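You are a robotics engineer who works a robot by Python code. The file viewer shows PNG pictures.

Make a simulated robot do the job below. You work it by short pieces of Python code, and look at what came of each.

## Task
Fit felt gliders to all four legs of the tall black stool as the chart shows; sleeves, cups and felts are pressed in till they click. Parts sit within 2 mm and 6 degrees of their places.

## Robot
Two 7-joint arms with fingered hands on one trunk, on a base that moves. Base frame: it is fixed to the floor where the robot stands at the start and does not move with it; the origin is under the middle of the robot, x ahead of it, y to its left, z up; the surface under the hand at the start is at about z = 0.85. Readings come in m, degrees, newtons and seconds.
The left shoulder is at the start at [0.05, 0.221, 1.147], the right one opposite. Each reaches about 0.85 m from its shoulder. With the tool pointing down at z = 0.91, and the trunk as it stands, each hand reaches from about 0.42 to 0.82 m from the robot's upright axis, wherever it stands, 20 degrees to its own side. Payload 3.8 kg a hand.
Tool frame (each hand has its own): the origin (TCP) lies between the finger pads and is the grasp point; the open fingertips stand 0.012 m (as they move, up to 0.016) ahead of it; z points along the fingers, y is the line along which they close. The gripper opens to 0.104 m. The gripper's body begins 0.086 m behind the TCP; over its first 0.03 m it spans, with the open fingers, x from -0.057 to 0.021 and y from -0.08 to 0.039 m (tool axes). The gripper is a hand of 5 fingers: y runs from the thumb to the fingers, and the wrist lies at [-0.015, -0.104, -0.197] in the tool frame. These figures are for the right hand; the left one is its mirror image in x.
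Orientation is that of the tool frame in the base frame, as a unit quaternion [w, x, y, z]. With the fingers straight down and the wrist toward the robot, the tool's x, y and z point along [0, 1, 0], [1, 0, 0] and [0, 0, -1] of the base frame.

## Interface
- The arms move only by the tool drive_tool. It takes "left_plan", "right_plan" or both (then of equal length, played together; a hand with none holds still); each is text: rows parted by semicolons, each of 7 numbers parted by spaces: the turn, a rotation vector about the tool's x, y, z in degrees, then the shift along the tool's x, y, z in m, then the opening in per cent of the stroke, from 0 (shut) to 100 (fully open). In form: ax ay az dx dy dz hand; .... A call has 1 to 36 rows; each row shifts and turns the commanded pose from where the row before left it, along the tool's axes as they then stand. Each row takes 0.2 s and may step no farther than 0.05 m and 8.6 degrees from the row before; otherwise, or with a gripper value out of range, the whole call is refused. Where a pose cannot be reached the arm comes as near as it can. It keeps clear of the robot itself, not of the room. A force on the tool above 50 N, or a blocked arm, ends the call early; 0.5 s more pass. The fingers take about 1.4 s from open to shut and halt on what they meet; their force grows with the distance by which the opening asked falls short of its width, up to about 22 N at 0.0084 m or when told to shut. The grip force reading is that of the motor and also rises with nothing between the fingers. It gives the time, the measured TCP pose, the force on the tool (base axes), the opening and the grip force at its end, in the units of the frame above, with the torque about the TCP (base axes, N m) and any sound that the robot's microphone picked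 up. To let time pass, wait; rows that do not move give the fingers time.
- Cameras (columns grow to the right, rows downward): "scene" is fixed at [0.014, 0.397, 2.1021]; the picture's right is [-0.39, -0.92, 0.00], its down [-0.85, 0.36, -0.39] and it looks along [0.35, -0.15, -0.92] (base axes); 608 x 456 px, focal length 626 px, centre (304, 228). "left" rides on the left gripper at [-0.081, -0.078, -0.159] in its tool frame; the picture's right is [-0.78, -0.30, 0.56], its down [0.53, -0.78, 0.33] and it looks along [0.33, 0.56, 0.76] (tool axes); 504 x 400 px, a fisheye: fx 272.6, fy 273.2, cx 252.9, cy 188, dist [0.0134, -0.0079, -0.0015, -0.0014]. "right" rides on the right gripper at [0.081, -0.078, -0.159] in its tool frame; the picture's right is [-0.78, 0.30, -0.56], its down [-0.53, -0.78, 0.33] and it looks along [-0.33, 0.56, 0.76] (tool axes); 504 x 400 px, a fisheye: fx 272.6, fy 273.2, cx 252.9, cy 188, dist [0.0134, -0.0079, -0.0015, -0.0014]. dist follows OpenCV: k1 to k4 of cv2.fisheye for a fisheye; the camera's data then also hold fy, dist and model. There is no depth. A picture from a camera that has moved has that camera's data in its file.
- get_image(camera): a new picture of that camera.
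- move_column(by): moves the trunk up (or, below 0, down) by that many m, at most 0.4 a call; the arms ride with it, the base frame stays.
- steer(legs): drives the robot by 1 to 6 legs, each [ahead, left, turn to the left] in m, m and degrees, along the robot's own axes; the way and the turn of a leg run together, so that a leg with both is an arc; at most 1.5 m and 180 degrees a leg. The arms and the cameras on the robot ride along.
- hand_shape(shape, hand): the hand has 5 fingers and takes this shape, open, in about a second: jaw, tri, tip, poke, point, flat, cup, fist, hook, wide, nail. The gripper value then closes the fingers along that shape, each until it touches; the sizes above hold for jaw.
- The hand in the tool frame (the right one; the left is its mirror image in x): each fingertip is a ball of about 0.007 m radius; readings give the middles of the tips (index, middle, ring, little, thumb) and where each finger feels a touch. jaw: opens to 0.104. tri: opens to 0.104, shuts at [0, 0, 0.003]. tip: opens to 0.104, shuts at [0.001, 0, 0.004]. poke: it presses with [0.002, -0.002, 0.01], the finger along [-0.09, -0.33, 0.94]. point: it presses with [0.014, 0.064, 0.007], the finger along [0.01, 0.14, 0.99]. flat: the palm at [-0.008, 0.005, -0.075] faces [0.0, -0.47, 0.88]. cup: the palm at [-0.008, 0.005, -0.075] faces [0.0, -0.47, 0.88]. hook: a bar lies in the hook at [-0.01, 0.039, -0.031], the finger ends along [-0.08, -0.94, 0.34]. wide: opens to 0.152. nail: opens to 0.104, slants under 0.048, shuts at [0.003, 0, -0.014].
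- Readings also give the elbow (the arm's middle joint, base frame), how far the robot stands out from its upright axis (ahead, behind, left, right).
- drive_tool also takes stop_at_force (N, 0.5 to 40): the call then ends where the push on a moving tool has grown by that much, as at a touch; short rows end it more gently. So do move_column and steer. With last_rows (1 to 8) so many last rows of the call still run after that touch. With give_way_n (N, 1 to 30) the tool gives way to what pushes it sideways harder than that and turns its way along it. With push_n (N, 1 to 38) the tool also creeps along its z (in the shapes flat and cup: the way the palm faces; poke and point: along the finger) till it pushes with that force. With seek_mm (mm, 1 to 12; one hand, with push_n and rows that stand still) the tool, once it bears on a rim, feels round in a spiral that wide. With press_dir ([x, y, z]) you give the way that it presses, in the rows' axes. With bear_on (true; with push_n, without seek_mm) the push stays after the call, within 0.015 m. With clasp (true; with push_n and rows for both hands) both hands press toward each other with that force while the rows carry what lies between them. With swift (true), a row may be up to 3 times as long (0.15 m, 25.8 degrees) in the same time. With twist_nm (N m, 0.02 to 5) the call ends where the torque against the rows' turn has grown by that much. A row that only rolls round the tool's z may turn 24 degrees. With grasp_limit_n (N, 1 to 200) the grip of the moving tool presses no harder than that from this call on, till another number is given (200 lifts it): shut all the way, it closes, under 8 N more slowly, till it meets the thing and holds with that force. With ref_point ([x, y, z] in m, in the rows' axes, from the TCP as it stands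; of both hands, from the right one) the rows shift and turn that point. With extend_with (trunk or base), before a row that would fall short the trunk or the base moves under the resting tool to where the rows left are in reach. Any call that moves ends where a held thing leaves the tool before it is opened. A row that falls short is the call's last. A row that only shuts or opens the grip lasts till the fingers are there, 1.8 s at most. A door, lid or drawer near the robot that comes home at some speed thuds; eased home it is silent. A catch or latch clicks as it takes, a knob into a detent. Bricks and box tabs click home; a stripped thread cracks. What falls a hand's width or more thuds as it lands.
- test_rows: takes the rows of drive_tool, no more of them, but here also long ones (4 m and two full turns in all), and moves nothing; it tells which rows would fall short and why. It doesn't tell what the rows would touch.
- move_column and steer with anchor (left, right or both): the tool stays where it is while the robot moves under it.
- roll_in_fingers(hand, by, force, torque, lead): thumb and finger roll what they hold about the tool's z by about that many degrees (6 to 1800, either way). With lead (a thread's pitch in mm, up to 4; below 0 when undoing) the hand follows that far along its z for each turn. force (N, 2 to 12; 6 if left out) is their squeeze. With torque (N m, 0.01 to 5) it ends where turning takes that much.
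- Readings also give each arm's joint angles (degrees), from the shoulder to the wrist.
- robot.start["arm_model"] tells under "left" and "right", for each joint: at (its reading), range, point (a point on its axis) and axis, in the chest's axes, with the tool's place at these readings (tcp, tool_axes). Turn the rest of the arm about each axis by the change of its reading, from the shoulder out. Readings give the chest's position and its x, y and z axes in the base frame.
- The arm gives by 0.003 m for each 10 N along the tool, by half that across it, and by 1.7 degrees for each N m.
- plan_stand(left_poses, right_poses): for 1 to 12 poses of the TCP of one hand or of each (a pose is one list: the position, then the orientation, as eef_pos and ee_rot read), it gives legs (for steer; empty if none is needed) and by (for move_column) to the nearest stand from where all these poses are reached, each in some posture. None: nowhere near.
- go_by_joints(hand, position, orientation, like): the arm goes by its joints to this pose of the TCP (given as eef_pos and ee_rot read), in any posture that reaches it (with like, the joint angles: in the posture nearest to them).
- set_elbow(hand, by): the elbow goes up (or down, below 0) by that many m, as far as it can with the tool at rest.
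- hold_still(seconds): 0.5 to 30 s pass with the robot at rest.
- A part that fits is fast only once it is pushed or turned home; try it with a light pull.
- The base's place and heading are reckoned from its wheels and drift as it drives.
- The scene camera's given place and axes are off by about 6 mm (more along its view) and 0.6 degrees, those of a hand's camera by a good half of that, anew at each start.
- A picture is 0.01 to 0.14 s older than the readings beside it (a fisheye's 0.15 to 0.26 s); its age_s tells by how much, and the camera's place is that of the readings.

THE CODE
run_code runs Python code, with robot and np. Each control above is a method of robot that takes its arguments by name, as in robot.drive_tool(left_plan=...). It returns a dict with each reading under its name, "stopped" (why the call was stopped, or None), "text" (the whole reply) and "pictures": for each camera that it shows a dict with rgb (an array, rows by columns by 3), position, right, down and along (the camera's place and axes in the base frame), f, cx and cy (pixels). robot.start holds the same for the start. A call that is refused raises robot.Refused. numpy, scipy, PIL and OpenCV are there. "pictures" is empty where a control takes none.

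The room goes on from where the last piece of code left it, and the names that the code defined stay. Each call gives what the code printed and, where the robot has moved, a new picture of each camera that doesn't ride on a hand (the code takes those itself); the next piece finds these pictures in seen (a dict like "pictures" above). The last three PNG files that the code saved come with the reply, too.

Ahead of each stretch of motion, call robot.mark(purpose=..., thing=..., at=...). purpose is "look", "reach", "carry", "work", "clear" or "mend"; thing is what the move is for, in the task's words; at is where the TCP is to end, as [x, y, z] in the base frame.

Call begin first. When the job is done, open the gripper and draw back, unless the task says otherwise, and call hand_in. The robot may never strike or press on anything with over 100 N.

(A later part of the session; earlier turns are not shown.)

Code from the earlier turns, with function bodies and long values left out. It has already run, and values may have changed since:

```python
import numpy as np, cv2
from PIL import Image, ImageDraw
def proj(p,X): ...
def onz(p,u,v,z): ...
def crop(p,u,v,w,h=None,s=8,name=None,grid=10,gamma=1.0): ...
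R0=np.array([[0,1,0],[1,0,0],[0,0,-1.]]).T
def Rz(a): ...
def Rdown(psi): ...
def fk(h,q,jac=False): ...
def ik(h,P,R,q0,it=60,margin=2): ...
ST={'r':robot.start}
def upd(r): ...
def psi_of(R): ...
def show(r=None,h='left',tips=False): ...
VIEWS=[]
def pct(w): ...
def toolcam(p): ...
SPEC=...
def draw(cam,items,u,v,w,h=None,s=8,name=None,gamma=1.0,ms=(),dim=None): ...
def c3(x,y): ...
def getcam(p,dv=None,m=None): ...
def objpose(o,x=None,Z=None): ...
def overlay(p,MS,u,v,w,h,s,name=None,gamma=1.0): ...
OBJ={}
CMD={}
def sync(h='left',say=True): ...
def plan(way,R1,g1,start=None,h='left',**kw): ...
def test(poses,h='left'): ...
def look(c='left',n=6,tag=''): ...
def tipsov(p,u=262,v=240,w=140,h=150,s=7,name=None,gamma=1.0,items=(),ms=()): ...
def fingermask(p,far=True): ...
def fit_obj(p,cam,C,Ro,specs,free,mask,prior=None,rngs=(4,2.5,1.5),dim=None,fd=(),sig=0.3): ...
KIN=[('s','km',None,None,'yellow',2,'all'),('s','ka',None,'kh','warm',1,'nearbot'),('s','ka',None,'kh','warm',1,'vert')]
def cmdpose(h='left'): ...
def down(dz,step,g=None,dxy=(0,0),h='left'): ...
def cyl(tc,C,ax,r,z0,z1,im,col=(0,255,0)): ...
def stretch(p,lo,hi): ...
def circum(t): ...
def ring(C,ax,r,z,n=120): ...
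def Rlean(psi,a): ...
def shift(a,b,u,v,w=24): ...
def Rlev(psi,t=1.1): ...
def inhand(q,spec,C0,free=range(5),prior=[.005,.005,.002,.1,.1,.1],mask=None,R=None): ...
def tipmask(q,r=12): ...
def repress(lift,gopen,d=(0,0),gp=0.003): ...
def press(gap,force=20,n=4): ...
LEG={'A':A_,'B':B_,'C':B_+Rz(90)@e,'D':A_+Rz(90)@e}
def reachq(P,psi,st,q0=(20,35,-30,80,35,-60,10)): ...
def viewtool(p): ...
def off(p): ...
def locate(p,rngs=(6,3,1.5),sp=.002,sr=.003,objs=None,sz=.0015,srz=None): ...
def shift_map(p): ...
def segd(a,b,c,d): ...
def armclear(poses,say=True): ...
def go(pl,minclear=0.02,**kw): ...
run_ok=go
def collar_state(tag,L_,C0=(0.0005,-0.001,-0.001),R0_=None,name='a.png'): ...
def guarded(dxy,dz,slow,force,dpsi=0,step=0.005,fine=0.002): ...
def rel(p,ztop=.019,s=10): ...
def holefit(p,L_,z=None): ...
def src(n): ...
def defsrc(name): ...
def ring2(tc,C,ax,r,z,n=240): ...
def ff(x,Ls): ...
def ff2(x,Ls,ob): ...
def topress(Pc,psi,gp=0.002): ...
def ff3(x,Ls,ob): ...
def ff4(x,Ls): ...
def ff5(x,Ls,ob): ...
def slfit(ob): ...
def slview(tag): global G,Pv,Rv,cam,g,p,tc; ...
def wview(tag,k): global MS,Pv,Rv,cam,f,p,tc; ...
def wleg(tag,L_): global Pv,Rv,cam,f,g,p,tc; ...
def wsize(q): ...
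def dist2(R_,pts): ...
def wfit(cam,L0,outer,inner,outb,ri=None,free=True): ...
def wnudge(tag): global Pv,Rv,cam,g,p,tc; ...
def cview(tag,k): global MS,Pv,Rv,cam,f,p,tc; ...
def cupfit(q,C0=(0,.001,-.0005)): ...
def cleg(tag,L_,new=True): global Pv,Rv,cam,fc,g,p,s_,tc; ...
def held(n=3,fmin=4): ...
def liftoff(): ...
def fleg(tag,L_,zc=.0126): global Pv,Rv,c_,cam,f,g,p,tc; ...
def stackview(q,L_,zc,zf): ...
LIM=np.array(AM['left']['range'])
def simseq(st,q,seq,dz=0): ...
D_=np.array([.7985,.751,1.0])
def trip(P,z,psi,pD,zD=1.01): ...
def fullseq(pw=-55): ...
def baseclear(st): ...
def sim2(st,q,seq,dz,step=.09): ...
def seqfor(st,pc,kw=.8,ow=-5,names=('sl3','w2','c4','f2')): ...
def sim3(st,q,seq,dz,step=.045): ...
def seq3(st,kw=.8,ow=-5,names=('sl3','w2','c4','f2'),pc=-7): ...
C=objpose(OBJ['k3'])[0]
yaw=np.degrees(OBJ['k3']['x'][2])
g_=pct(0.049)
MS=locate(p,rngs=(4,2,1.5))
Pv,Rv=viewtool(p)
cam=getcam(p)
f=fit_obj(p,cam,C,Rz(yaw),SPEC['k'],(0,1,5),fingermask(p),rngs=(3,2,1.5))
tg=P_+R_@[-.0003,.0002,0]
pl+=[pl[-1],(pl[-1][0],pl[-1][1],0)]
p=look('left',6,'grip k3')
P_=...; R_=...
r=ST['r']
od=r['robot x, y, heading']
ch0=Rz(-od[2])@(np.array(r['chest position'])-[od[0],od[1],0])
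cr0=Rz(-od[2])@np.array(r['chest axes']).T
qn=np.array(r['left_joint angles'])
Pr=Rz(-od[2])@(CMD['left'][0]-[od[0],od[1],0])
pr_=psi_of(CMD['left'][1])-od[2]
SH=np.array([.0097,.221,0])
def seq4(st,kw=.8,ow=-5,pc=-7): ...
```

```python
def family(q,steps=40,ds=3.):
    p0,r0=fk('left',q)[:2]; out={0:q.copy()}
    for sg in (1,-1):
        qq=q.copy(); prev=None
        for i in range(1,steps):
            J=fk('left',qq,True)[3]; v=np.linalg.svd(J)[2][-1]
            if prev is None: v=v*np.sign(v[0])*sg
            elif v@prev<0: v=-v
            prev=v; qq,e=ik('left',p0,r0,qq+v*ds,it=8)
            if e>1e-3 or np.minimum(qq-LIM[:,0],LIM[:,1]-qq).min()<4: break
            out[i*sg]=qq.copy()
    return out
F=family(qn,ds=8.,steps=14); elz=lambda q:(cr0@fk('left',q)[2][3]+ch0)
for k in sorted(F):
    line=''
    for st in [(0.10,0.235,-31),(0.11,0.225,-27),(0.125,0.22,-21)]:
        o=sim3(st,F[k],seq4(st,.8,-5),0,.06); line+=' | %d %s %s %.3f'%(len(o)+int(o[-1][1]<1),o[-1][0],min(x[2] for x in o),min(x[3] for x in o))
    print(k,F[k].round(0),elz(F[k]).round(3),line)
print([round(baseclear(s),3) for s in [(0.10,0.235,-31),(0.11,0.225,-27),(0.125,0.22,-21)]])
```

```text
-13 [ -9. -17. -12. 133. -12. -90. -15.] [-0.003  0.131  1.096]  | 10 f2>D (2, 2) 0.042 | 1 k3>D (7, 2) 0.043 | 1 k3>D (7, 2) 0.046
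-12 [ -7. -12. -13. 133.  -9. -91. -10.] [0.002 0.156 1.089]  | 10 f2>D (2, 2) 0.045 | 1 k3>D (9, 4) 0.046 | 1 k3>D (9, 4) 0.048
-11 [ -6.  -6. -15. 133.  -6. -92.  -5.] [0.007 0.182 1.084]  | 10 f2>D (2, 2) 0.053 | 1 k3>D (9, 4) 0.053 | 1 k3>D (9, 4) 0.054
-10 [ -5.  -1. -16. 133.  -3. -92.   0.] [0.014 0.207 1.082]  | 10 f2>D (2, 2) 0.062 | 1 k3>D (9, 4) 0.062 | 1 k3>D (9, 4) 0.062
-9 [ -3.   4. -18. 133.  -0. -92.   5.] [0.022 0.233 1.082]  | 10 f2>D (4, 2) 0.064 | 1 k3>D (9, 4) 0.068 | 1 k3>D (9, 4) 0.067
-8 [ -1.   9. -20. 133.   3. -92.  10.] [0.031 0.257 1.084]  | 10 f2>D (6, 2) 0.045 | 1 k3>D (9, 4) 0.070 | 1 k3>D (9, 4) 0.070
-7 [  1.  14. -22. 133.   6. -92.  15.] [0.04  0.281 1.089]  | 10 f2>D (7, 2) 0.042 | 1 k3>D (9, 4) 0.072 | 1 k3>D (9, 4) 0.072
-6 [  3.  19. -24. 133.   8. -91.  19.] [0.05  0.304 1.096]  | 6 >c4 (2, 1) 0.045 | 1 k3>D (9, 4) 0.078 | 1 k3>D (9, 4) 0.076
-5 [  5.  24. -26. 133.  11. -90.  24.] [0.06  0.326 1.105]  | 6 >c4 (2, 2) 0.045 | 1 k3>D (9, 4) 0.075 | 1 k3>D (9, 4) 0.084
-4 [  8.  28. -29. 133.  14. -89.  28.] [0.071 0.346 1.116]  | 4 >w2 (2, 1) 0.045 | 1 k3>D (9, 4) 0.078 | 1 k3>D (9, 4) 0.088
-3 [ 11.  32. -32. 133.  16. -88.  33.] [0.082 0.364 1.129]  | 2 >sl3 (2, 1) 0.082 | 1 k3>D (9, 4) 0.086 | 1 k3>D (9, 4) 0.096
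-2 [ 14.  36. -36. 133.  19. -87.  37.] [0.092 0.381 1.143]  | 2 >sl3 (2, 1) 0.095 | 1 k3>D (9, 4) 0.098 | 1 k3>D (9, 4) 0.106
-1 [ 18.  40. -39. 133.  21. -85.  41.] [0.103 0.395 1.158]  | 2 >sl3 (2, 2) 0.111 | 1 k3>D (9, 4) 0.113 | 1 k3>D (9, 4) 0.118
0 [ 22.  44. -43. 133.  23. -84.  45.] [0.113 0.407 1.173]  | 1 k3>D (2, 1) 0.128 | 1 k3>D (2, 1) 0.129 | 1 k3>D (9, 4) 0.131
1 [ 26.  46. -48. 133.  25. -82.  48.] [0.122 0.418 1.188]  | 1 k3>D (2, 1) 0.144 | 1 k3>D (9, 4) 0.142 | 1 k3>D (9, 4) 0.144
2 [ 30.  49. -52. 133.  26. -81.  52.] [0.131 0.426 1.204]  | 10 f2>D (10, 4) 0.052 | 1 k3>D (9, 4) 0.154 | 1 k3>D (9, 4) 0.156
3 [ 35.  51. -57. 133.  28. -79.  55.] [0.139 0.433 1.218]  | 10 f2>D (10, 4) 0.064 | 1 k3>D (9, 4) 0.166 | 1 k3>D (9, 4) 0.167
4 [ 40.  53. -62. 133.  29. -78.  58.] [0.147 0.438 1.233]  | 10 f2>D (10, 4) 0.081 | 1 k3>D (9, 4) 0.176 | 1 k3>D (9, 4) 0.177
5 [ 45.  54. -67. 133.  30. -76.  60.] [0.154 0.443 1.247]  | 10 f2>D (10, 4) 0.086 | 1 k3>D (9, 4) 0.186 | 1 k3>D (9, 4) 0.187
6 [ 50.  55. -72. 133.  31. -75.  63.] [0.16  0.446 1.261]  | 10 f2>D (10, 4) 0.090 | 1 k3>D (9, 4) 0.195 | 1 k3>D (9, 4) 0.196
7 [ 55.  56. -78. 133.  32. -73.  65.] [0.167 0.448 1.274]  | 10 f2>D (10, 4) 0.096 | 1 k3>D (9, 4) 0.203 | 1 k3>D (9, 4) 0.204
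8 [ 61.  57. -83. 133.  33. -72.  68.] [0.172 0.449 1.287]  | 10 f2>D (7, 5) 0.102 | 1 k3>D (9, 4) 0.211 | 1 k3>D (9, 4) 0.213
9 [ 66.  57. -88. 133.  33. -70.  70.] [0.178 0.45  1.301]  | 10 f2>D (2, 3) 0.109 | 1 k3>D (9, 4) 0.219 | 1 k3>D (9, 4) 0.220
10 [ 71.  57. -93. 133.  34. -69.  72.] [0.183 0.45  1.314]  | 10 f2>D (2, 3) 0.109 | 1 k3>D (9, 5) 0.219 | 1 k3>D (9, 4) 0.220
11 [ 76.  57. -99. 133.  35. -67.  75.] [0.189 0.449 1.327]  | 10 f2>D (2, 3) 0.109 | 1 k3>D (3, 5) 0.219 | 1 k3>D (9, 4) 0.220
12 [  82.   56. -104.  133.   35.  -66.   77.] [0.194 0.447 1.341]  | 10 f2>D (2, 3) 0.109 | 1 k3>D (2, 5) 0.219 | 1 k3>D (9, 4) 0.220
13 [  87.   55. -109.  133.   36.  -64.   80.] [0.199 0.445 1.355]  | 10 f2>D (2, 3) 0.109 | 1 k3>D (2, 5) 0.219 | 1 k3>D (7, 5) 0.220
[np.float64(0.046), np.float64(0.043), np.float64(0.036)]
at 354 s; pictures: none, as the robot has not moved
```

```python
res=[]
for yaw in (-30,-34,-38,-42):
  for sx,sy in ((.23,.425),(.235,.435),(.245,.425),(.225,.445),(.25,.44)):
    b=np.array([sx,sy])-(Rz(yaw)@SH)[:2]; st=(round(float(b[0]),3),round(float(b[1]),3),yaw); bc=baseclear(st)
    if bc<.025: continue
    line=''
    for k in (4,6):
        o=sim3(st,F[k],seq4(st,.8,-5),0,.05); line+=' | %d %s %s clr %.3f q4D %d'%(len(o)+int(o[-1][1]<1),o[-1][0],min(x[2] for x in o),min(x[3] for x in o),o[0][4][3])
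    print(st,(sx,sy),'base %.3f'%bc,line)
```

```text
(0.111, 0.238, -30) (0.23, 0.425) base 0.037  | 10 f2>D (10, 2) clr 0.074 q4D 31 | 10 f2>D (10, 2) clr 0.085 q4D 31
(0.116, 0.248, -30) (0.235, 0.435) base 0.028  | 10 f2>D (6, 2) clr 0.068 q4D 40 | 10 f2>D (6, 2) clr 0.081 q4D 39
(0.106, 0.258, -30) (0.225, 0.445) base 0.030  | 4 >w2 (2, 2) clr 0.078 q4D 38 | 4 >w2 (2, 2) clr 0.103 q4D 38
(0.098, 0.247, -34) (0.23, 0.425) base 0.044  | 10 f2>D (8, 5) clr 0.081 q4D 31 | 10 f2>D (3, 5) clr 0.089 q4D 31
(0.103, 0.257, -34) (0.235, 0.435) base 0.035  | 10 f2>D (9, 2) clr 0.071 q4D 39 | 10 f2>D (6, 5) clr 0.084 q4D 39
(0.113, 0.247, -34) (0.245, 0.425) base 0.029  | 10 f2>D (3, 5) clr 0.064 q4D 41 | 10 f2>D (2, 5) clr 0.081 q4D 41
(0.093, 0.267, -34) (0.225, 0.445) base 0.037  | 10 f2>D (2, 2) clr 0.079 q4D 38 | 10 f2>D (2, 2) clr 0.085 q4D 38
(0.086, 0.257, -38) (0.23, 0.425) base 0.051  | 4 >w2 (2, 1) clr 0.044 q4D 31 | 4 >w2 (2, 1) clr 0.044 q4D 31
(0.091, 0.267, -38) (0.235, 0.435) base 0.042  | 2 >sl3 (2, 2) clr 0.177 q4D 39 | 1 k3>D (2, 5) clr 0.196 q4D 39
(0.101, 0.257, -38) (0.245, 0.425) base 0.036  | 2 >sl3 (2, 1) clr 0.177 q4D 42 | 1 k3>D (2, 3) clr 0.199 q4D 45
(0.081, 0.277, -38) (0.225, 0.445) base 0.044  | 10 f2>D (2, 2) clr 0.064 q4D 38 | 10 f2>D (2, 2) clr 0.064 q4D 38
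(0.106, 0.272, -38) (0.25, 0.44) base 0.027  | 10 f2>D (4, 1) clr 0.033 q4D 49 | 10 f2>D (2, 5) clr 0.065 q4D 49
(0.075, 0.267, -42) (0.23, 0.425) base 0.057  | 1 k3>D (2, 1) clr 0.175 q4D 38 | 1 k3>D (2, 5) clr 0.200 q4D 43
(0.08, 0.277, -42) (0.235, 0.435) base 0.048  | 2 >sl3 (2, 1) clr 0.177 q4D 40 | 1 k3>D (2, 3) clr 0.199 q4D 44
(0.09, 0.267, -42) (0.245, 0.425) base 0.043  | 10 f2>D (7, 4) clr 0.041 q4D 41 | 1 k3>D (2, 3) clr 0.202 q4D 44
(0.07, 0.287, -42) (0.225, 0.445) base 0.051  | 1 k3>D (2, 3) clr 0.177 q4D 43 | 1 k3>D (2, 3) clr 0.196 q4D 43
(0.095, 0.282, -42) (0.25, 0.44) base 0.034  | 10 f2>D (8, 4) clr 0.038 q4D 49 | 10 f2>D (2, 5) clr 0.053 q4D 49
at 354 s; pictures: none, as the robot has not moved
```

```python
s=look('scene',6,'before D drive'); cs_=getcam(s)
st=(0.114,0.242,-30)
def outline(st,z):
    pts=[]
    for cx,cy,a0 in ((.095,.16,0),(-.255,.16,90),(-.255,-.16,180),(.095,-.16,270)):
        for a in np.radians(np.arange(a0,a0+91,10)): pts.append([cx+.13*np.cos(a),cy+.13*np.sin(a),0])
    pts=np.array(pts+pts[:1])@Rz(st[2]).T+[st[0],st[1],z]; return pts
im=crop(s,290,340,300,230,s=5,grid=50); u0,v0,sc=im.info['o']; d=ImageDraw.Draw(im)
for stt,col,zs in (((0.1119,0.0585,-4),(255,255,0),(.25,)),(st,(255,0,255),(0.02,.25))):
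    for z in zs: d.line([tuple(q) for q in (proj(cs_,outline(stt,z))-[u0-.5,v0-.5])*sc],fill=col,width=2 if z>.1 else 1)
im.save('a.png')
for uv in ((237,375),(229,383),(266,351)): print(uv,[onz(cs_,*uv,z).round(3).tolist() for z in (0,.1,.2,.3)])
for o in sim3(st,F[5],seq4(st,.8,-5),0): print('  ',*o)
```

```text
(237, 375) [[0.428, 0.45, 0.0], [0.409, 0.447, 0.1], [0.389, 0.444, 0.2], [0.369, 0.442, 0.3]]
(229, 383) [[0.415, 0.483, 0.0], [0.396, 0.479, 0.1], [0.376, 0.475, 0.2], [0.357, 0.47, 0.3]]
(266, 351) [[0.464, 0.331, 0.0], [0.443, 0.334, 0.1], [0.421, 0.337, 0.2], [0.4, 0.34, 0.3]]
   k3>D 0.2 (10, 4) 0.185 [ 41.  80. -75.  35. 144. -35. -48.] [0.42 0.64 1.32]
   >sl3 0.1 (16, 4) 0.095 [ 43.  35. -88. 100.  12. -54.  67.] [0.46 0.46 1.19]
   sl3>D 0.2 (16, 4) 0.108 [ 46.  87. -80.  55.  90. -26.  29.] [0.41 0.66 1.35]
   >w2 0.1 (9, 2) 0.136 [ 50. -14. -88.  36.  30. -36.  43.] [0.37 0.23 1.2 ]
   w2>D 0.2 (15, 2) 0.139 [ 45.  87. -79.  55.  90. -26.  29.] [0.41 0.66 1.35]
   >c4 0.1 (13, 4) 0.079 [ 33.  62. -85. 119.   1. -55.  83.] [0.43 0.59 1.24]
   c4>D 0.2 (13, 4) 0.102 [ 44.  87. -78.  55.  90. -27.  29.] [0.41 0.66 1.35]
   >f2 0.1 (16, 4) 0.091 [ 43.  30. -84.  90.  15. -51.  62.] [0.45 0.44 1.18]
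   f2>D 0.2 (16, 4) 0.104 [ 42.  87. -76.  55.  89. -27.  29.] [0.41 0.66 1.35]
at 354 s; pictures: a.png
```

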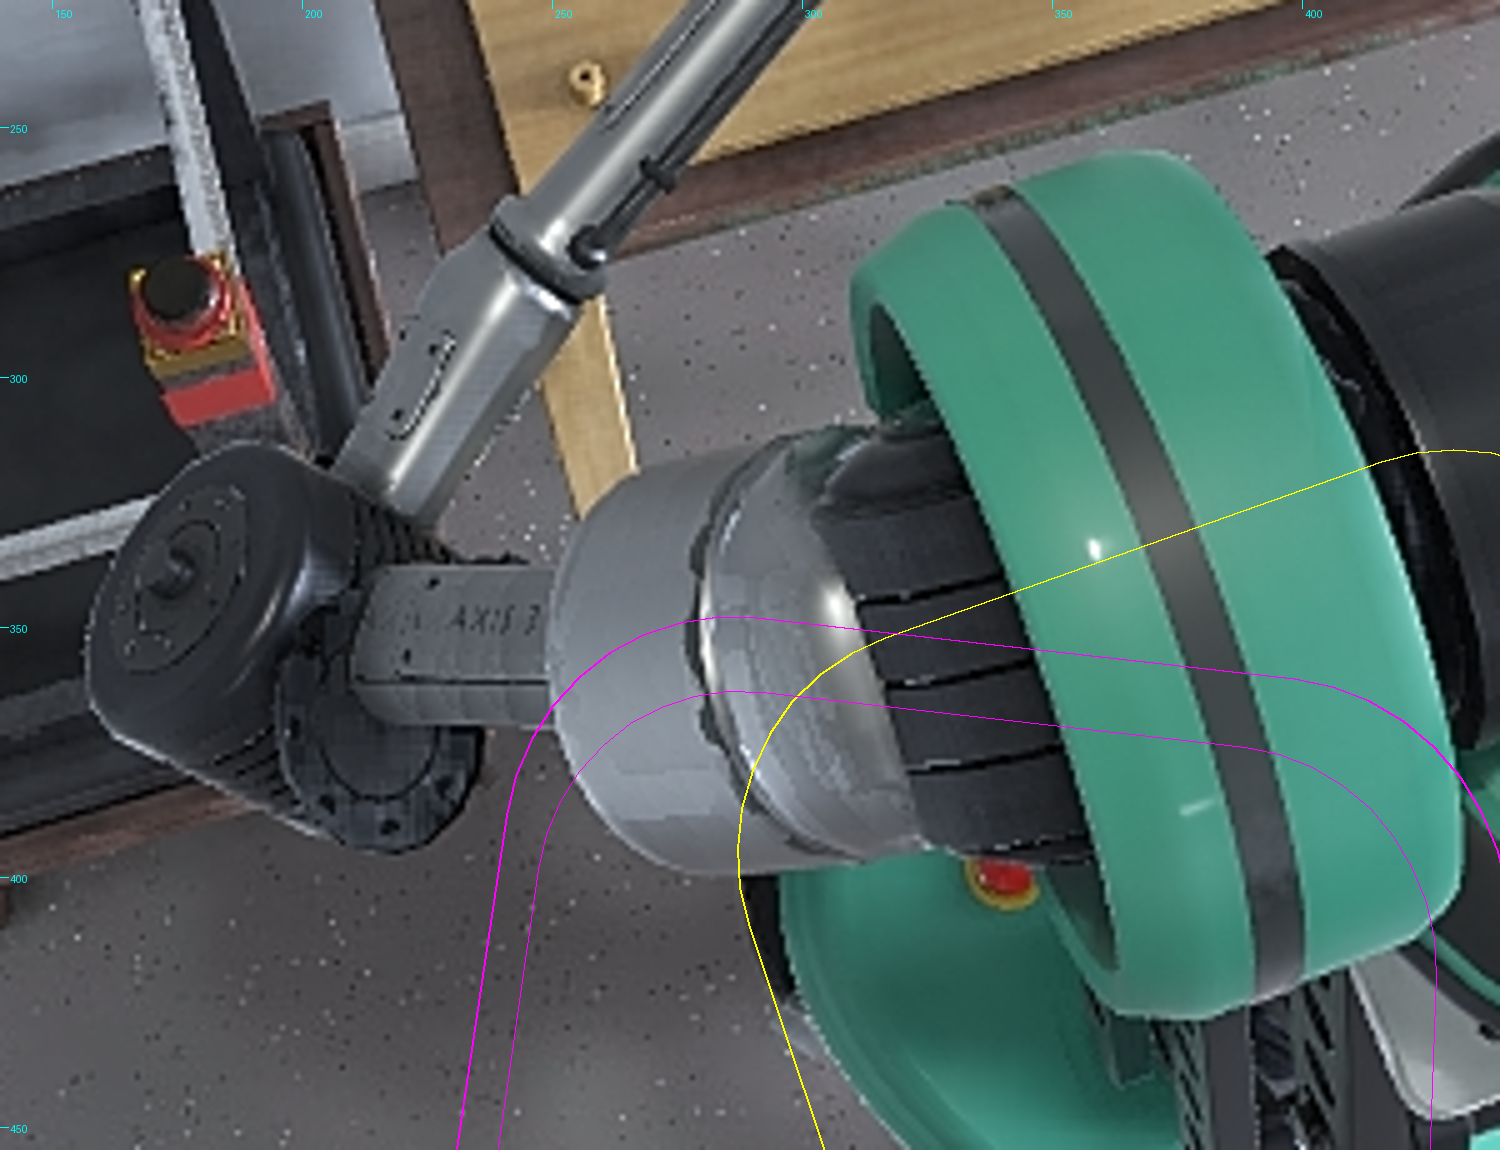

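```python
for n in ['upd','sync','show','plan','run','run_ok','armclear','guarded','repress','press','topress','liftoff','held','look','locate','shift_map','collar_state','holefit','down','still','test','Rdown','Rlev','pct']:
    try:
        print(defsrc(n)); print('-----')
    except Exception as e:
        print(n,'ERR',e)
```

```text
["#lib3.py\ndef upd(r):\n    ST['r']=r; LOG.append({k:v for k,v in r.items() if k not in('pictures',)}); return r"]
-----
["#lib7.py\ndef sync(h='left',say=True):\n    P,R=cmdpose(h)\n    if say and h in CMD: print('   sync d',((P-CMD[h][0])*1000).round(2),np.degrees(Rot.from_matrix(R@CMD[h][1].T).as_rotvec()).round(2))\n    CMD[h]=(P,R); return P,R"]
-----
["#lib3.py\ndef show(r=None,h='left',tips=False):\n    r=r or ST['r']; P=np.array(r[h+'_eef_pos']); R=q2R(r[h+'_ee_rot'])\n    print('t %.1f'%r['time_s'],'P',P,'psi %.2f'%psi_of(R),'z',R[:2,2].round(4),'F',r[h+'_ft_force'],'T',r[h+'_torque'],'w',r[h+'_width'],'g',r[h+'_finger_force'],'stop',r['stopped'])\n    print('    q',r[h+'_joint angles'],'elb',r[h+'_elbow'])\n    known=('stopped','text','time_s','pictures','trunk travel left (down, up)','robot x, y, heading','stands out','chest position','chest axes','arm_model')\n    for k,v in r.items():\n        if k in known: continue\n        if k.startswith(('left_','right_')) and k.split('_',1)[1] in('eef_pos','ee_rot','ft_force','torque','width','finger_force','shape','fingertips','joint angles','elbow'): continue\n        print('    ',k,v)\n    last=r['text'].strip().split('\\n')\n    for l in last:\n        if l.split(':')[0] not in r: print('    >',l)\n    if tips: print('    tips',r[h+'_fingertips'])"]
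-----
['#lib4.py\ndef plan(way,R1,g1,start=None,g0=None,h=\'left\',rad=0.06,v=0.042,turn=(0.0,1.0),grip=(0.0,1.0),n=None,nmin=2,vr=7.5):\n    """smooth path through way points; turn and opening are spread over the given shares of the way"""\n    P0,Ra=start or tcp(h)\n    if g0 is None: g0=ST.get(\'g_\'+h,100)\n    C=chaikin([P0]+[np.array(w,float) for w in way],rad)\n    s=np.r_[0,np.cumsum(np.linalg.norm(np.diff(C,axis=0),axis=1))]; Ltot=max(s[-1],1e-9)\n    w=Rot.from_matrix(Ra.T@R1).as_rotvec()\n    def gen(N):\n        k=np.arange(1,N+1); vel=np.minimum(1,np.minimum(k,N+1-k)/3.0); u=np.cumsum(vel)/vel.sum(); out=[]\n        for ui in u:\n            P=np.array([np.interp(ui*Ltot,s,C[:,j]) for j in range(3)])\n            a=np.clip((ui-turn[0])/(turn[1]-turn[0]),0,1); a=0.6*a+0.4*smooth(a)\n            b=np.clip((ui-grip[0])/(grip[1]-grip[0]),0,1)\n            out.append((P,Ra@Rot.from_rotvec(w*a).as_matrix(),g0+(g1-g0)*b))\n        return out\n    if n: return gen(n)\n    for N in range(nmin,80):\n        o=gen(N); Ps=np.array([P0]+[x[0] for x in o]); Rs=[Ra]+[x[1] for x in o]\n        dr=max(np.degrees(Rot.from_matrix(Rs[i].T@Rs[i+1]).magnitude()) for i in range(N))\n        if np.linalg.norm(np.diff(Ps,axis=0),axis=1).max()<=v and dr<=vr: return o\n    raise Exception(\'too long\')', "#lib7.py\ndef plan(way,R1,g1,start=None,h='left',**kw): return _plan0(way,R1,g1,start=start or CMD[h],h=h,**kw)"]
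-----
["#lib4.py\ndef run(poses,h='left',quiet=False,**kw):\n    r=upd(robot.drive_tool(**{h+'_plan':rows_from(poses,tcp(h))},**kw)); ST['g_'+h]=poses[-1][2]\n    if not quiet: show(h=h)\n    return r", "#lib7.py\ndef run(poses,h='left',quiet=False,**kw):\n    r=upd(robot.drive_tool(**{h+'_plan':rows_from(poses,CMD[h])},**kw)); ST['g_'+h]=poses[-1][2]\n    CMD[h]=(poses[-1][0].copy(),poses[-1][1].copy())\n    if not quiet: show(h=h)\n    sync(h,say=not quiet)\n    return r", "#lib9.py\ndef run(poses,h='left',quiet=False,**kw):\n    r=upd(robot.drive_tool(**{h+'_plan':rows_from(poses,CMD[h])},**kw)); ST['g_'+h]=poses[-1][2]\n    CMD[h]=(poses[-1][0].copy(),poses[-1][1].copy())\n    if not quiet: show(h=h)\n    if r['stopped'] or set(kw)&{'push_n','give_way_n','seek_mm'} or np.linalg.norm(np.array(r[h+'_eef_pos'])-CMD[h][0])>0.004: sync(h,say=not quiet); print('   cmd',CMD[h][0])\n    return r"]
-----
[]
-----
["#lib11.py\ndef armclear(poses,say=True):\n    r=ST['r']; ch=np.array(r['chest position']); cr_=np.array(r['chest axes']).T; q=np.array(r['left_joint angles'],float); best=(9,None,None)\n    for i,(P,R,g) in enumerate(poses):\n        q,e=ik('left',cr_.T@(P-ch),cr_.T@R,q); J=fk('left',q)[2]@cr_.T+ch; el=J[3]\n        for k,L_ in LEG.items():\n            a,b=np.array([L_[0],L_[1],1.0]),np.array([L_[0],L_[1],.6])\n            for nm,(u,v,rad) in dict(upper=(J[1],el,.055),elbow=(el,el+1e-6,.07),fore=(J[4],J[5],.04),fore0=(el,J[4],.05)).items():\n                dd=segd(u,v,a,b)-rad-.025\n                if dd<best[0]: best=(round(dd,3),k+' '+nm,i)\n    if say: print('   arm clearance',best,'end q',q.round(0),'elbow',el.round(3))\n    return best[0]"]
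-----
[]
-----
[]
-----
[]
-----
[]
-----
[]
-----
[]
-----
["#lib4.py\ndef look(c='left',n=6,tag=''):\n    ps=[]\n    for _ in range(n):\n        r=robot.get_image(camera=c); ps.append(r['pictures'][c])\n    p=dict(ps[-1]); p['rgb']=np.mean([q['rgb'].astype(float) for q in ps],0).round().astype(np.uint8)\n    p['cam']=c; p['tag']=tag; p['stand']=ST.get('stand',0)\n    rr=r if 'left_eef_pos' in r else ST['r']\n    if c!='scene':\n        p['P']=np.array(rr[c+'_eef_pos'],float); p['R']=q2R(rr[c+'_ee_rot']); p['tips']=np.array(rr[c+'_fingertips']); p['w']=rr[c+'_width']\n    p['id']=len(VIEWS); VIEWS.append(p); return p", "#lib7.py\ndef look(c='left',n=6,tag=''):\n    p=_look0(c,n,tag)\n    if c in CMD: p['cmd']=(CMD[c][0].copy(),CMD[c][1].copy())\n    p['q']=ST['r'].get(c+'_joint angles'); return p"]
-----
['#lib10.py\ndef locate(p,rngs=(6,3,1.5),sp=.002,sr=.003,objs=None,sz=.0015,srz=None):\n    """pose of this view against the fixed map"""\n    p[\'dv\']=np.zeros(6); pr=np.array([sp,sp,sz,sr,sr,srz or sr])\n    for rng in rngs:\n        MS=collect([p],rng,objs)\n        if not MS: print(\'nothing seen\'); return MS\n        def f(d):\n            cam=getcam(p,d); return np.r_[np.concatenate([eres(cam,*objpose(OBJ[m[\'o\']]),DIM,m)/.3 for m in MS]),3*d/pr]\n        def rho(z):\n            out=np.array([np.log1p(z),1/(1+z),-1/(1+z)**2]); out[:,-6:]=[z[-6:],np.ones(6),np.zeros(6)]; return out\n        so=least_squares(f,p[\'dv\'],loss=rho,x_scale=[.001]*3+[.003]*3); p[\'dv\']=so.x\n    print(\'   locate dv\',(so.x[:3]*1000).round(2),np.degrees(so.x[3:]).round(2),\'med px %.2f\'%(np.median(np.abs(so.fun[:-6]))*.3),sorted({m[\'o\'] for m in MS}))\n    return MS']
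-----
['#lib10.py\ndef shift_map(p):\n    """take the in-plane part of this view\'s correction as the base\'s drift, and move the map by it"""\n    P=p[\'T0\'][0]; d=p[\'dv\']; Rm=Rz(-np.degrees(d[5]))\n    tf=lambda X:(Rm@(np.r_[X[:2],0]-np.r_[P[:2]+d[:2],0]))[:2]+P[:2]\n    for o in OBJ.values(): o[\'x\']=np.r_[tf(o[\'x\']),o[\'x\'][2]-d[5]]\n    for k in LEG: LEG[k]=np.r_[tf(LEG[k]),LEG[k][2]]\n    ST[\'yaw\']=ST.get(\'yaw\',-7.15)-np.degrees(d[5]); d[0]=d[1]=d[5]=0']
-----
[]
-----
[]
-----
["#lib9.py\ndef down(dz,step,g=None,dxy=(0,0),h='left'):\n    P,R=CMD[h]; n=max(1,int(np.ceil(abs(dz)/step))); g=ST['g_'+h] if g is None else g\n    return [(P+[dxy[0]*min(1,i/1.),dxy[1]*min(1,i/1.),-dz*i/n],R,g) for i in range(1,n+1)]"]
-----
["#lib7.py\ndef still(g=None,n=1,h='left'):\n    P,R=CMD[h]; return [(P,R,ST['g_'+h] if g is None else g)]*n"]
-----
["#lib4.py\ndef test(poses,h='left'):\n    return robot.test_rows(**{h+'_plan':rows_from(poses,tcp(h))})['text']", "#lib7.py\ndef test(poses,h='left'):\n    t=robot.test_rows(**{h+'_plan':rows_from(poses,CMD[h])})['text']; return t.split('\\n')[0]"]
-----
['#lib2.py\ndef Rdown(psi): return Rz(psi)@R0']
-----
[]
-----
['#lib4.py\ndef pct(w): return float(np.clip(w/0.104*100,0,100))']
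-----
at 354 s; pictures: none, as the robot has not moved
```

```python
import re
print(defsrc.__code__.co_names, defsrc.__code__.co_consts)
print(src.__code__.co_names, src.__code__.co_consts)
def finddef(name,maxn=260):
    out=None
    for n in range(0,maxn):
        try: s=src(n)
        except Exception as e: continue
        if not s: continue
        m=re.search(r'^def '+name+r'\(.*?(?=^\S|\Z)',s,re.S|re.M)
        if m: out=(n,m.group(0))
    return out
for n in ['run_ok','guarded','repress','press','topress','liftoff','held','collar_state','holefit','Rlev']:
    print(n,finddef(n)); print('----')
```

```text
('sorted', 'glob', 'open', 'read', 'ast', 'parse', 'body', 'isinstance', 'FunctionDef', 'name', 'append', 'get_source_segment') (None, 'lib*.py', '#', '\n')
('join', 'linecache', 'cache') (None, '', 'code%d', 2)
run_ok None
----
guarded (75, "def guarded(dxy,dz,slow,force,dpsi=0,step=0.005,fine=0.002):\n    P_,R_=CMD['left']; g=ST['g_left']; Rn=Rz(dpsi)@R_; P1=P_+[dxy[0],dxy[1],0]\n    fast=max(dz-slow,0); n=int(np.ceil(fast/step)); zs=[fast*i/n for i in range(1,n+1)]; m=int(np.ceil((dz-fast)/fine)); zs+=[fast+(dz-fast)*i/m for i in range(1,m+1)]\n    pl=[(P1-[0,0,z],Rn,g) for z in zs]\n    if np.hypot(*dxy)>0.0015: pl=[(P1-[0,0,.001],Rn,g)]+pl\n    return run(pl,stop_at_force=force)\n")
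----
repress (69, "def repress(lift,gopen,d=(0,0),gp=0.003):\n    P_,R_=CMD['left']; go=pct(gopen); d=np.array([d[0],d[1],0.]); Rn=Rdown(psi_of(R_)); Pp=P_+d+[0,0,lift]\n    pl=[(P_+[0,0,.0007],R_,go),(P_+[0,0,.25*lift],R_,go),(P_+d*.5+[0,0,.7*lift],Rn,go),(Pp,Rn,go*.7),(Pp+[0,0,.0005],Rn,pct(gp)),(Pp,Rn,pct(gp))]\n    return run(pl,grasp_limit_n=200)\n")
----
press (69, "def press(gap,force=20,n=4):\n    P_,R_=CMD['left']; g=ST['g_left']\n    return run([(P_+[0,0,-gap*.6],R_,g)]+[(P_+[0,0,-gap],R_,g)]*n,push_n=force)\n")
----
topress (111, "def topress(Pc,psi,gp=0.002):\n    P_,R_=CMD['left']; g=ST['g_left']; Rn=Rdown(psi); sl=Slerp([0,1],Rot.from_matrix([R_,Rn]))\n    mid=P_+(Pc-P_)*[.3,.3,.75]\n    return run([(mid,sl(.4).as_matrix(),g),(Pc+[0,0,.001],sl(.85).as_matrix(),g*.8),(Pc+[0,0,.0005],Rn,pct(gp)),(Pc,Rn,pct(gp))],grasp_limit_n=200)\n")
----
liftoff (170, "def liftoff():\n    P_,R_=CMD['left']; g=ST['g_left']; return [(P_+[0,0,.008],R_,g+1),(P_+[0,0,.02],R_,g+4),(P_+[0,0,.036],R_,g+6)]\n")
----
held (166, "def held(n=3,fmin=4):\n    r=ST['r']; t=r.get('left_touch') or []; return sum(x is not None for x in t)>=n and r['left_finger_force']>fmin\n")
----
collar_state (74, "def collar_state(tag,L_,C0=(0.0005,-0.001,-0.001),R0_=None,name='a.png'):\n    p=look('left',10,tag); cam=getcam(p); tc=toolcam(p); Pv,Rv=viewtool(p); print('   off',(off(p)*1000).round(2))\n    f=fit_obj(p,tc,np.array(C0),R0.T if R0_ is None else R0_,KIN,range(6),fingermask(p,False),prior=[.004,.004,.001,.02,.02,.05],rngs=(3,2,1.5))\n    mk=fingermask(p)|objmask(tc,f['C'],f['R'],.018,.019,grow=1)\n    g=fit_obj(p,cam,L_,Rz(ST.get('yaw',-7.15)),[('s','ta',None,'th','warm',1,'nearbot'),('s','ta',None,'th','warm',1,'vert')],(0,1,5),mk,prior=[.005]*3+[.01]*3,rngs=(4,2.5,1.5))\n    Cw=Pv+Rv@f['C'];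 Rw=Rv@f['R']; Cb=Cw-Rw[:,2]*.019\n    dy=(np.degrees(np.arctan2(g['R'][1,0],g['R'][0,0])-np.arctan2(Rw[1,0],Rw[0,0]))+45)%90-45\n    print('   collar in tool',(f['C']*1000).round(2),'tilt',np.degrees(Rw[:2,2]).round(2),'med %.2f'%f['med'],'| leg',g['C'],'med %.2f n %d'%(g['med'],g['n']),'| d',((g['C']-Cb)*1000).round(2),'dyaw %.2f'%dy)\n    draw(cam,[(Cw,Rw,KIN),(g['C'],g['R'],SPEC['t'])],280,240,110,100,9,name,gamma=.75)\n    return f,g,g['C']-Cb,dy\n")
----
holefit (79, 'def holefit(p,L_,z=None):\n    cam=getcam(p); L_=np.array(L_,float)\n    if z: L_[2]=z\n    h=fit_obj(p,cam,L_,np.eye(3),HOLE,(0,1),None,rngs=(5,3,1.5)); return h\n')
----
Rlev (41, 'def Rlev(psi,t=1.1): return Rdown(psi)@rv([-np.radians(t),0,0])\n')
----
at 354 s; pictures: none, as the robot has not moved
```

```python
r=ST['r']; od=np.array(r['robot x, y, heading']); print(od,r['right_eef_pos'],r['right_elbow'],r['stands out'],{k:v.round(4) for k,v in LEG.items()})
def legfor(st,od):
    Th=np.radians(st[2]-od[2]); d=(Rz(-od[2])@np.array([st[0]-od[0],st[1]-od[1],0]))[:2]
    M=np.array([[np.sin(Th),-(1-np.cos(Th))],[1-np.cos(Th),np.sin(Th)]])/Th
    return np.linalg.solve(M,d),Th
def arc(al,Th,od,u):
    t=Th*u; M=np.array([[np.sin(t),-(1-np.cos(t))],[1-np.cos(t),np.sin(t)]])/Th
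    d=Rz(od[2])@np.r_[M@al,0]; return (od[0]+d[0],od[1]+d[1],od[2]+np.degrees(t))
for st in [(0.113,0.242,-30),(0.110,0.239,-30)]:
    al,Th=legfor(st,od); print(st,al,np.degrees(Th))
    Prr=Rz(-od[2])@(np.array(r['right_eef_pos'])-[od[0],od[1],0])
    for u in (0.001,.25,.5,.75,1,1.015):
        s_=arc(al,Th,od,u); print('  ',np.round(s_,3),round(baseclear(s_),3),(Rz(s_[2])@Prr+[s_[0],s_[1],0]).round(3))
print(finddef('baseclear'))
for o in sim3((0.110,0.239,-30),F[5],seq4((0.110,0.239,-30),.8,-5),0): print('  ',*o)
```

```text
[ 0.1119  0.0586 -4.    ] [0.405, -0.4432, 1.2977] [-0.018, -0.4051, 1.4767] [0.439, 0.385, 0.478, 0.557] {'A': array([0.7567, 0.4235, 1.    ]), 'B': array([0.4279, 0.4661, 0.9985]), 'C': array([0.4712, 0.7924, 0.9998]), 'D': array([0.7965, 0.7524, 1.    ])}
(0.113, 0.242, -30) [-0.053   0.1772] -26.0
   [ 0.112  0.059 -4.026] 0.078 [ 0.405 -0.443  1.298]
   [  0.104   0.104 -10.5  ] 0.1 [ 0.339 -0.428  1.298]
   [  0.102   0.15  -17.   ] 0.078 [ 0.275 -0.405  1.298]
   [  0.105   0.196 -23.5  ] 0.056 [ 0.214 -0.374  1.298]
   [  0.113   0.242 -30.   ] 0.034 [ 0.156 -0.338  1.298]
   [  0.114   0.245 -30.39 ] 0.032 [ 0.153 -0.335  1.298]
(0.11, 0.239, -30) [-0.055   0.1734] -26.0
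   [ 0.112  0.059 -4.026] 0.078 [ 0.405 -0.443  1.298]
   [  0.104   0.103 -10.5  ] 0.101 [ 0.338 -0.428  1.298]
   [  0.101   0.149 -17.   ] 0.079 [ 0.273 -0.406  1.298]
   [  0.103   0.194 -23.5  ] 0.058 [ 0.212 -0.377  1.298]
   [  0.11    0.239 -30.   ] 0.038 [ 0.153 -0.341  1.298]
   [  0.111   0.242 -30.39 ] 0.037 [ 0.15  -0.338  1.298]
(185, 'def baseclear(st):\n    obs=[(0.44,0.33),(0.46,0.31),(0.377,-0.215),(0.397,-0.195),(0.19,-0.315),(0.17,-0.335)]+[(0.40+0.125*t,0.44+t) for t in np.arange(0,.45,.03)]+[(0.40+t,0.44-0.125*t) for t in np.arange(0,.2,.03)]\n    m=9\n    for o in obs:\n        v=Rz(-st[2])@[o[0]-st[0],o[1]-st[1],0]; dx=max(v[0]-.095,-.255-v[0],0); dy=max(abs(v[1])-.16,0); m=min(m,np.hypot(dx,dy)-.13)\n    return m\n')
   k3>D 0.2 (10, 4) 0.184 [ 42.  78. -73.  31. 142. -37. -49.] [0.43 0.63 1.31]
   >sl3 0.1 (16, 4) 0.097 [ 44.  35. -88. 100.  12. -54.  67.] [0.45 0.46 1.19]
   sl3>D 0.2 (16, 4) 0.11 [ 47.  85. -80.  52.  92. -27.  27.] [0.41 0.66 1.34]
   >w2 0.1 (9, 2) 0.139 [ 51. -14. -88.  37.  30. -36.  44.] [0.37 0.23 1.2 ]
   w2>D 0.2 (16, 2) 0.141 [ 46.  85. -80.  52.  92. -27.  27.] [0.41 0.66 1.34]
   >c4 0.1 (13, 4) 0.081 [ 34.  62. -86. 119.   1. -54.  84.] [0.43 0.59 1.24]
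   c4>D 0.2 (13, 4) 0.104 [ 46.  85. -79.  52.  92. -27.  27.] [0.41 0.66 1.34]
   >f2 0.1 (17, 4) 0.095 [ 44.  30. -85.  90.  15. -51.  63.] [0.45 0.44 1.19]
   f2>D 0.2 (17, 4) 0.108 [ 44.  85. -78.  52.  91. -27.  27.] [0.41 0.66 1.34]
at 354 s; pictures: none, as the robot has not moved
```

```python
robot.mark(purpose='carry',thing='brass collar',at=[0.7985,0.751,0.997])
r=upd(robot.set_elbow(hand='left',by=0.075)); show(); sync()
print(r['stopped'],held())
if not r['stopped'] and held():
    al,Th=legfor((0.111,0.239,-29.7),np.array(r['robot x, y, heading']))
    r=upd(robot.steer(legs=[[round(float(al[0]),4),round(float(al[1]),4),round(float(np.degrees(Th)),2)]])); show(); sync()
    print(r['stopped'],r['robot x, y, heading'],r['chest position'],r['trunk travel left (down, up)'],held())
```

```text
t 355.1 P [0.4953 0.1305 1.067 ] psi -18.14 z [-0.0012  0.0016] F [-0.1, 0.6, -0.4] T [-0.01, -0.01, -0.01] w 0.029 g 14.9 stop None
    q [44.8, 54.2, -66.7, 133.0, 29.7, -76.3, 60.2] elb [0.2955, 0.4912, 1.2461]
     left_touch [[-0.0097, 0.0155, 0.0041], [0.0091, 0.016, 0.0042], None, None, [0.0005, -0.0199, 0.0041]]
   sync d [0. 0. 0.] [0. 0. 0.]
None True
t 357.5 P [0.4869 0.1337 1.0676] psi -43.84 z [0.0018 0.0008] F [0.0, 0.2, 0.0] T [0.0, 0.01, -0.02] w 0.029 g 15.8 stop None
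    q [44.7, 54.2, -66.5, 133.0, 29.9, -76.3, 60.0] elb [0.4599, 0.5417, 1.2476]
     left_touch [[-0.0099, 0.0168, 0.004], [0.0089, 0.0168, 0.0043], None, None, [0.0001, -0.0196, 0.0021]]
   sync d [-8.91  1.98 -0.25] [  0.08  -0.05 -25.6 ]
None [0.1094, 0.2381, -29.9] [0.0832, 0.2511, 1.3745] [-0.445, 0.011] True
at 357 s; pictures: scene
```

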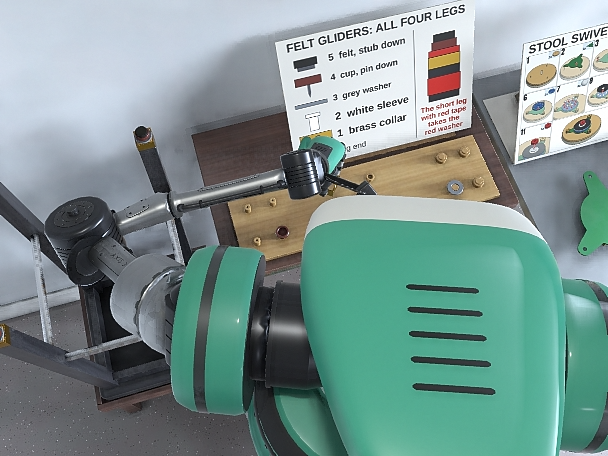

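```python
ST['stand']=ST.get('stand',0)
p=look('left',10,'S2 first'); MS=locate(p,rngs=(8,5,3,1.5),sp=.005,sr=.004,srz=.008); print(off(p)*1000)
overlay(p,MS,252,200,504,400,3,'a.png')
tc=toolcam(p)
f=fit_obj(p,tc,np.array((0.0005,-0.002,-0.001)),R0.T,KIN,range(6),fingermask(p,False),prior=[.004,.004,.001,.02,.02,.05],rngs=(3,2,1.5)); print(f['C']*1000,f['med'],f['n'],np.degrees(f['x'][3:]))
draw(tc,[(f['C'],f['R'],KIN)],280,240,110,100,9,'b.png',gamma=.75)
print(ST['r']['left_fingertips'],ST['r']['left_touch'])
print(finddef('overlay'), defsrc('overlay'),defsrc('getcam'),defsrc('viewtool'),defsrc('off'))
```

```text
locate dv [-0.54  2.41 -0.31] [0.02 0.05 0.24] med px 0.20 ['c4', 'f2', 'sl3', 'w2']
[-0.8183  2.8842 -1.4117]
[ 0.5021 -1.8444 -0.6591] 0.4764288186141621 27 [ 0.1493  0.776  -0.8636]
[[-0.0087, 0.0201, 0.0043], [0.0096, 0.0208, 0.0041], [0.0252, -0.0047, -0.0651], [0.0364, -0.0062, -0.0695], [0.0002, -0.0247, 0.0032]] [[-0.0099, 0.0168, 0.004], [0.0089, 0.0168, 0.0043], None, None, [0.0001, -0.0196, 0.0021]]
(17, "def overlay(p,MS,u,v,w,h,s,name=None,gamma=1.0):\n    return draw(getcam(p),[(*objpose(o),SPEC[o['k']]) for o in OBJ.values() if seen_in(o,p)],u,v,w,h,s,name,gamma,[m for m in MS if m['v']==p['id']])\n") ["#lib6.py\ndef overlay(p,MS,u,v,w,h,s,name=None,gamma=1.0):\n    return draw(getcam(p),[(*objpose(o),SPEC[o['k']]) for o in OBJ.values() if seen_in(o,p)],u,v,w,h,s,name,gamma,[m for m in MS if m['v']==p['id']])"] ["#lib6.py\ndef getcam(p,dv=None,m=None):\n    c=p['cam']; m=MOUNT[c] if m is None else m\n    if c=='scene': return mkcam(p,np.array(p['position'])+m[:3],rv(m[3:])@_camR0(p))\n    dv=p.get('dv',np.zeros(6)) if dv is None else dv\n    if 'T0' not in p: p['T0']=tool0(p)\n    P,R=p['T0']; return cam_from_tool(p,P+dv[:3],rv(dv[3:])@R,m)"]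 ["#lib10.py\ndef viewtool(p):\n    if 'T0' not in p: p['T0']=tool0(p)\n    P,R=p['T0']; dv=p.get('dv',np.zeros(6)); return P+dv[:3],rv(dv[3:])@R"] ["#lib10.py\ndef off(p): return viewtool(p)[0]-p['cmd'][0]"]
at 357 s; pictures: a.png, b.png
```

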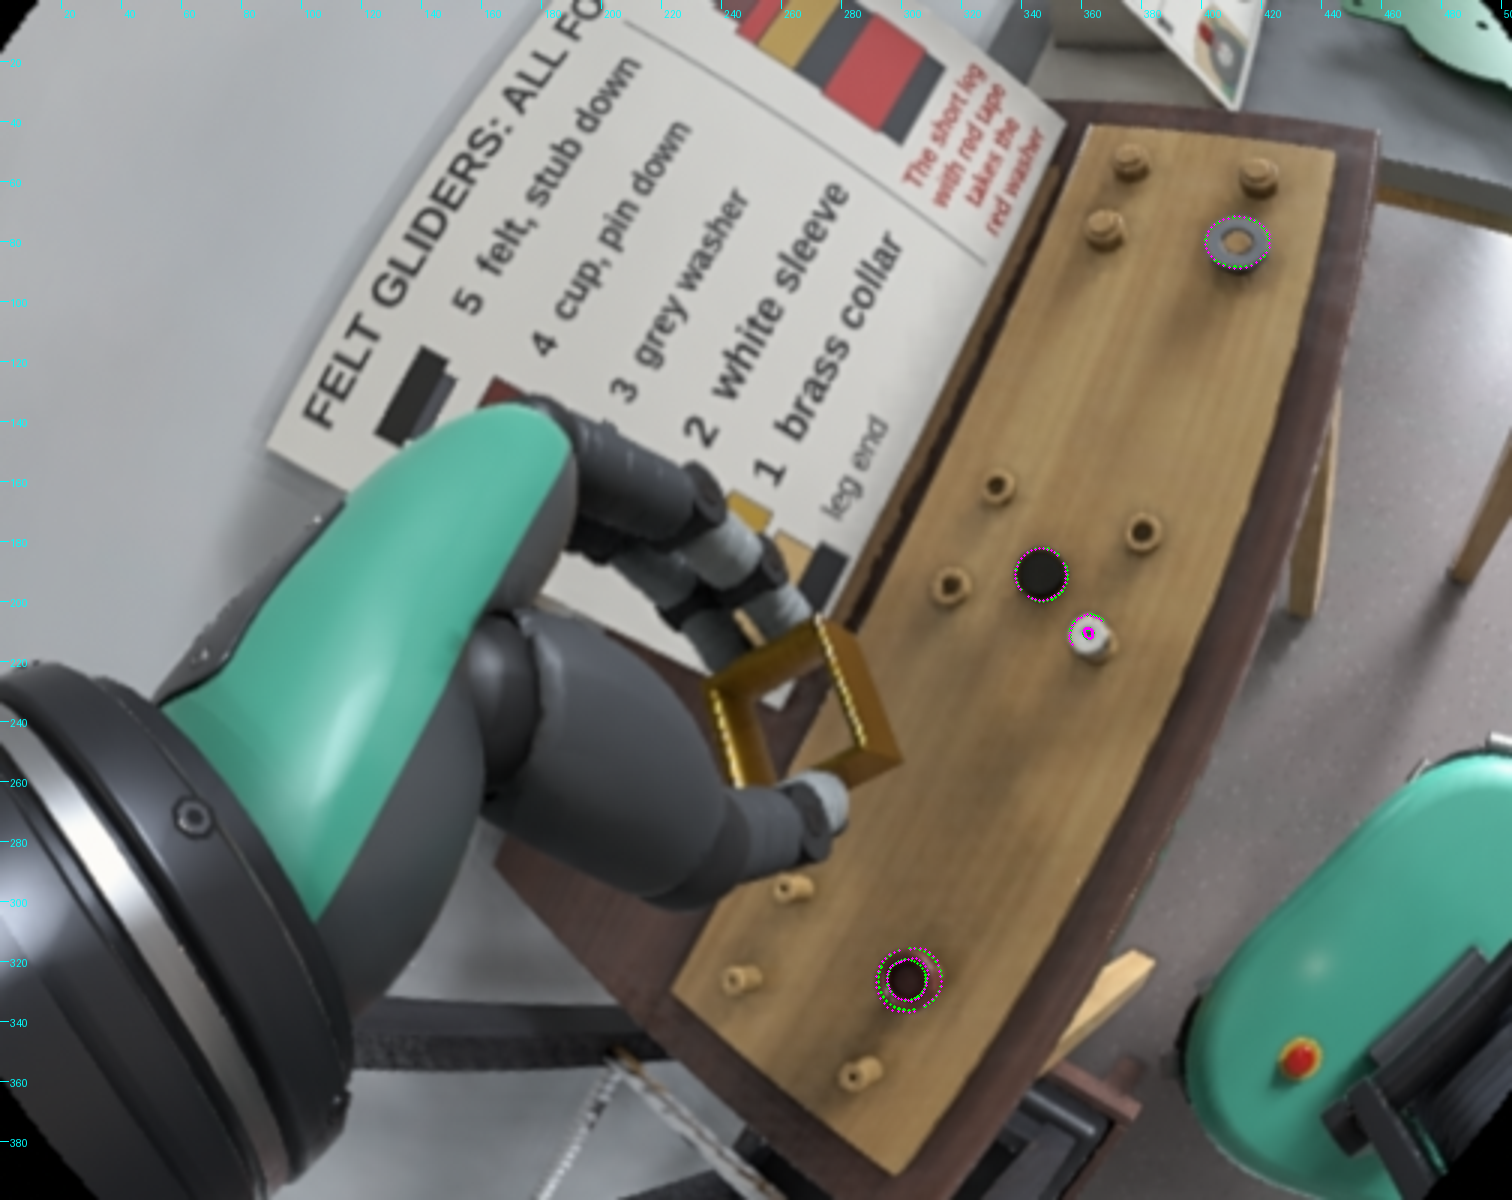

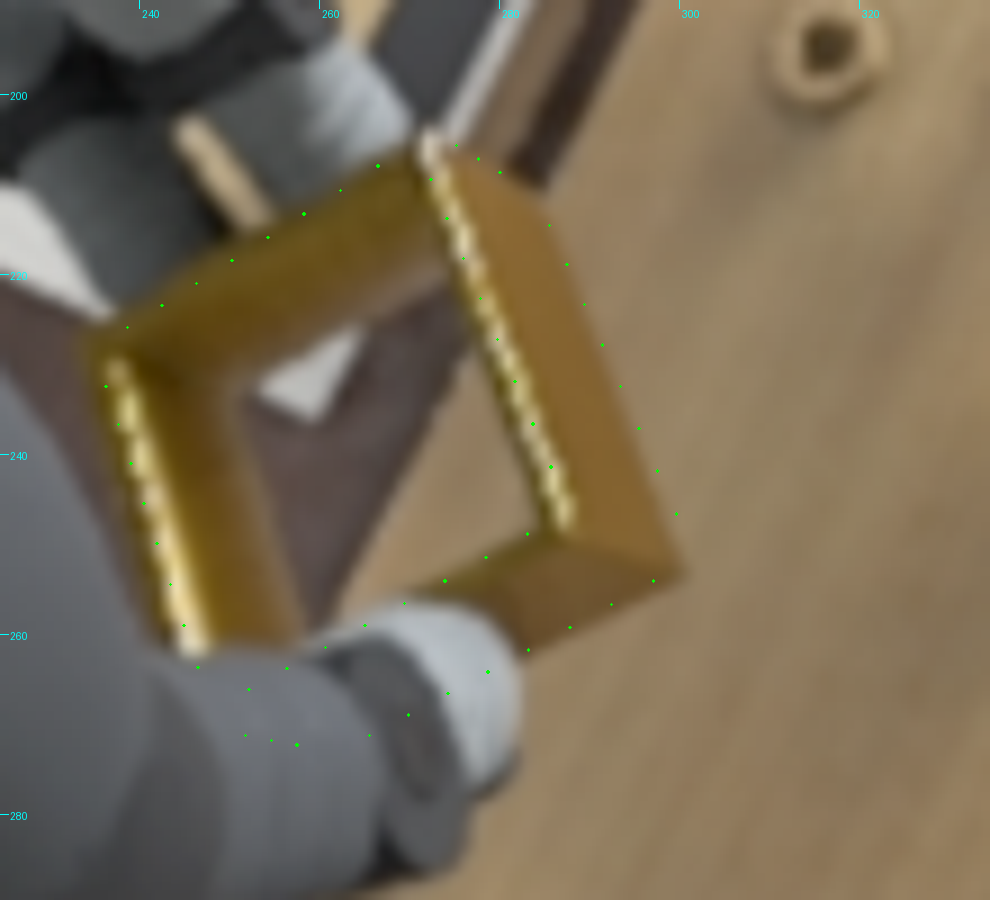

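```python
print(D_)
LEG['D']=np.array([D_[0],D_[1],1.0]); shift_map(p); print({k:v.round(4) for k,v in LEG.items()},ST['yaw'])
L_=LEG['D']; yaw=ST['yaw']; Rn=Rdown(yaw)
tg=np.array([L_[0],L_[1],1.036])+Rn@[-.0005,.0019,0]
robot.mark(purpose='carry',thing='brass collar',at=[L_[0],L_[1],0.997])
pl=plan([[0.60,0.31,1.075],[0.70,0.55,1.085],[tg[0]-.003,tg[1]-.006,1.075],tg],Rn,0,rad=[0.1,0.1,0.03],turn=(0.0,.75)); pl+=[pl[-1]]*2
print(len(pl),test(pl)); armclear(pl)
```

```text
[0.7985 0.751  1.    ]
{'A': array([0.7585, 0.4199, 1.    ]), 'B': array([0.4298, 0.4639, 0.9985]), 'C': array([0.4745, 0.79  , 0.9998]), 'D': array([0.8016, 0.7473, 1.    ])} -7.393676589811922
22 every row is in reach
   arm clearance (np.float64(0.174), 'B elbow', 0) end q [ 45.  82. -71.  37. 133. -40. -42.] elbow [0.417 0.644 1.334]
at 357 s; pictures: scene
```

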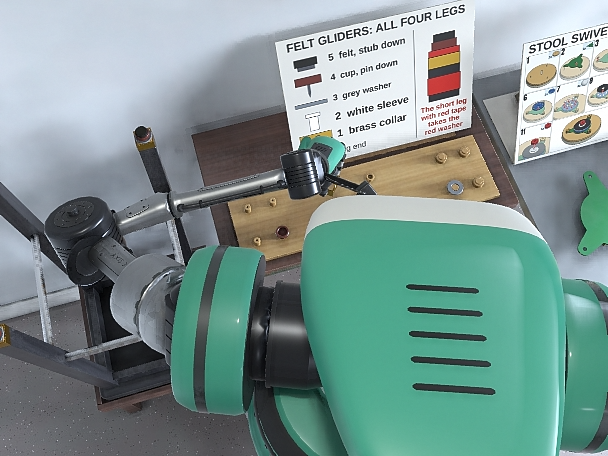

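```python
s=look('scene',4,'wall'); cs_=getcam(s)
wl=[onz(cs_,*uv,0).round(3) for uv in ((5,313),(70,301))]; print(wl)
if min(w[0] for w in wl)>0.93:
    run_ok(pl)
    f,g,d,dy=collar_state('collar over D',LEG['D'],C0=(.0005,-.0019,-.0007))
    print(ST['r']['left_fingertips'])
```

```text
[array([0.944, 1.106, 0.   ]), array([0.896, 0.889, 0.   ])]
at 357 s; pictures: none, as the robot has not moved
```

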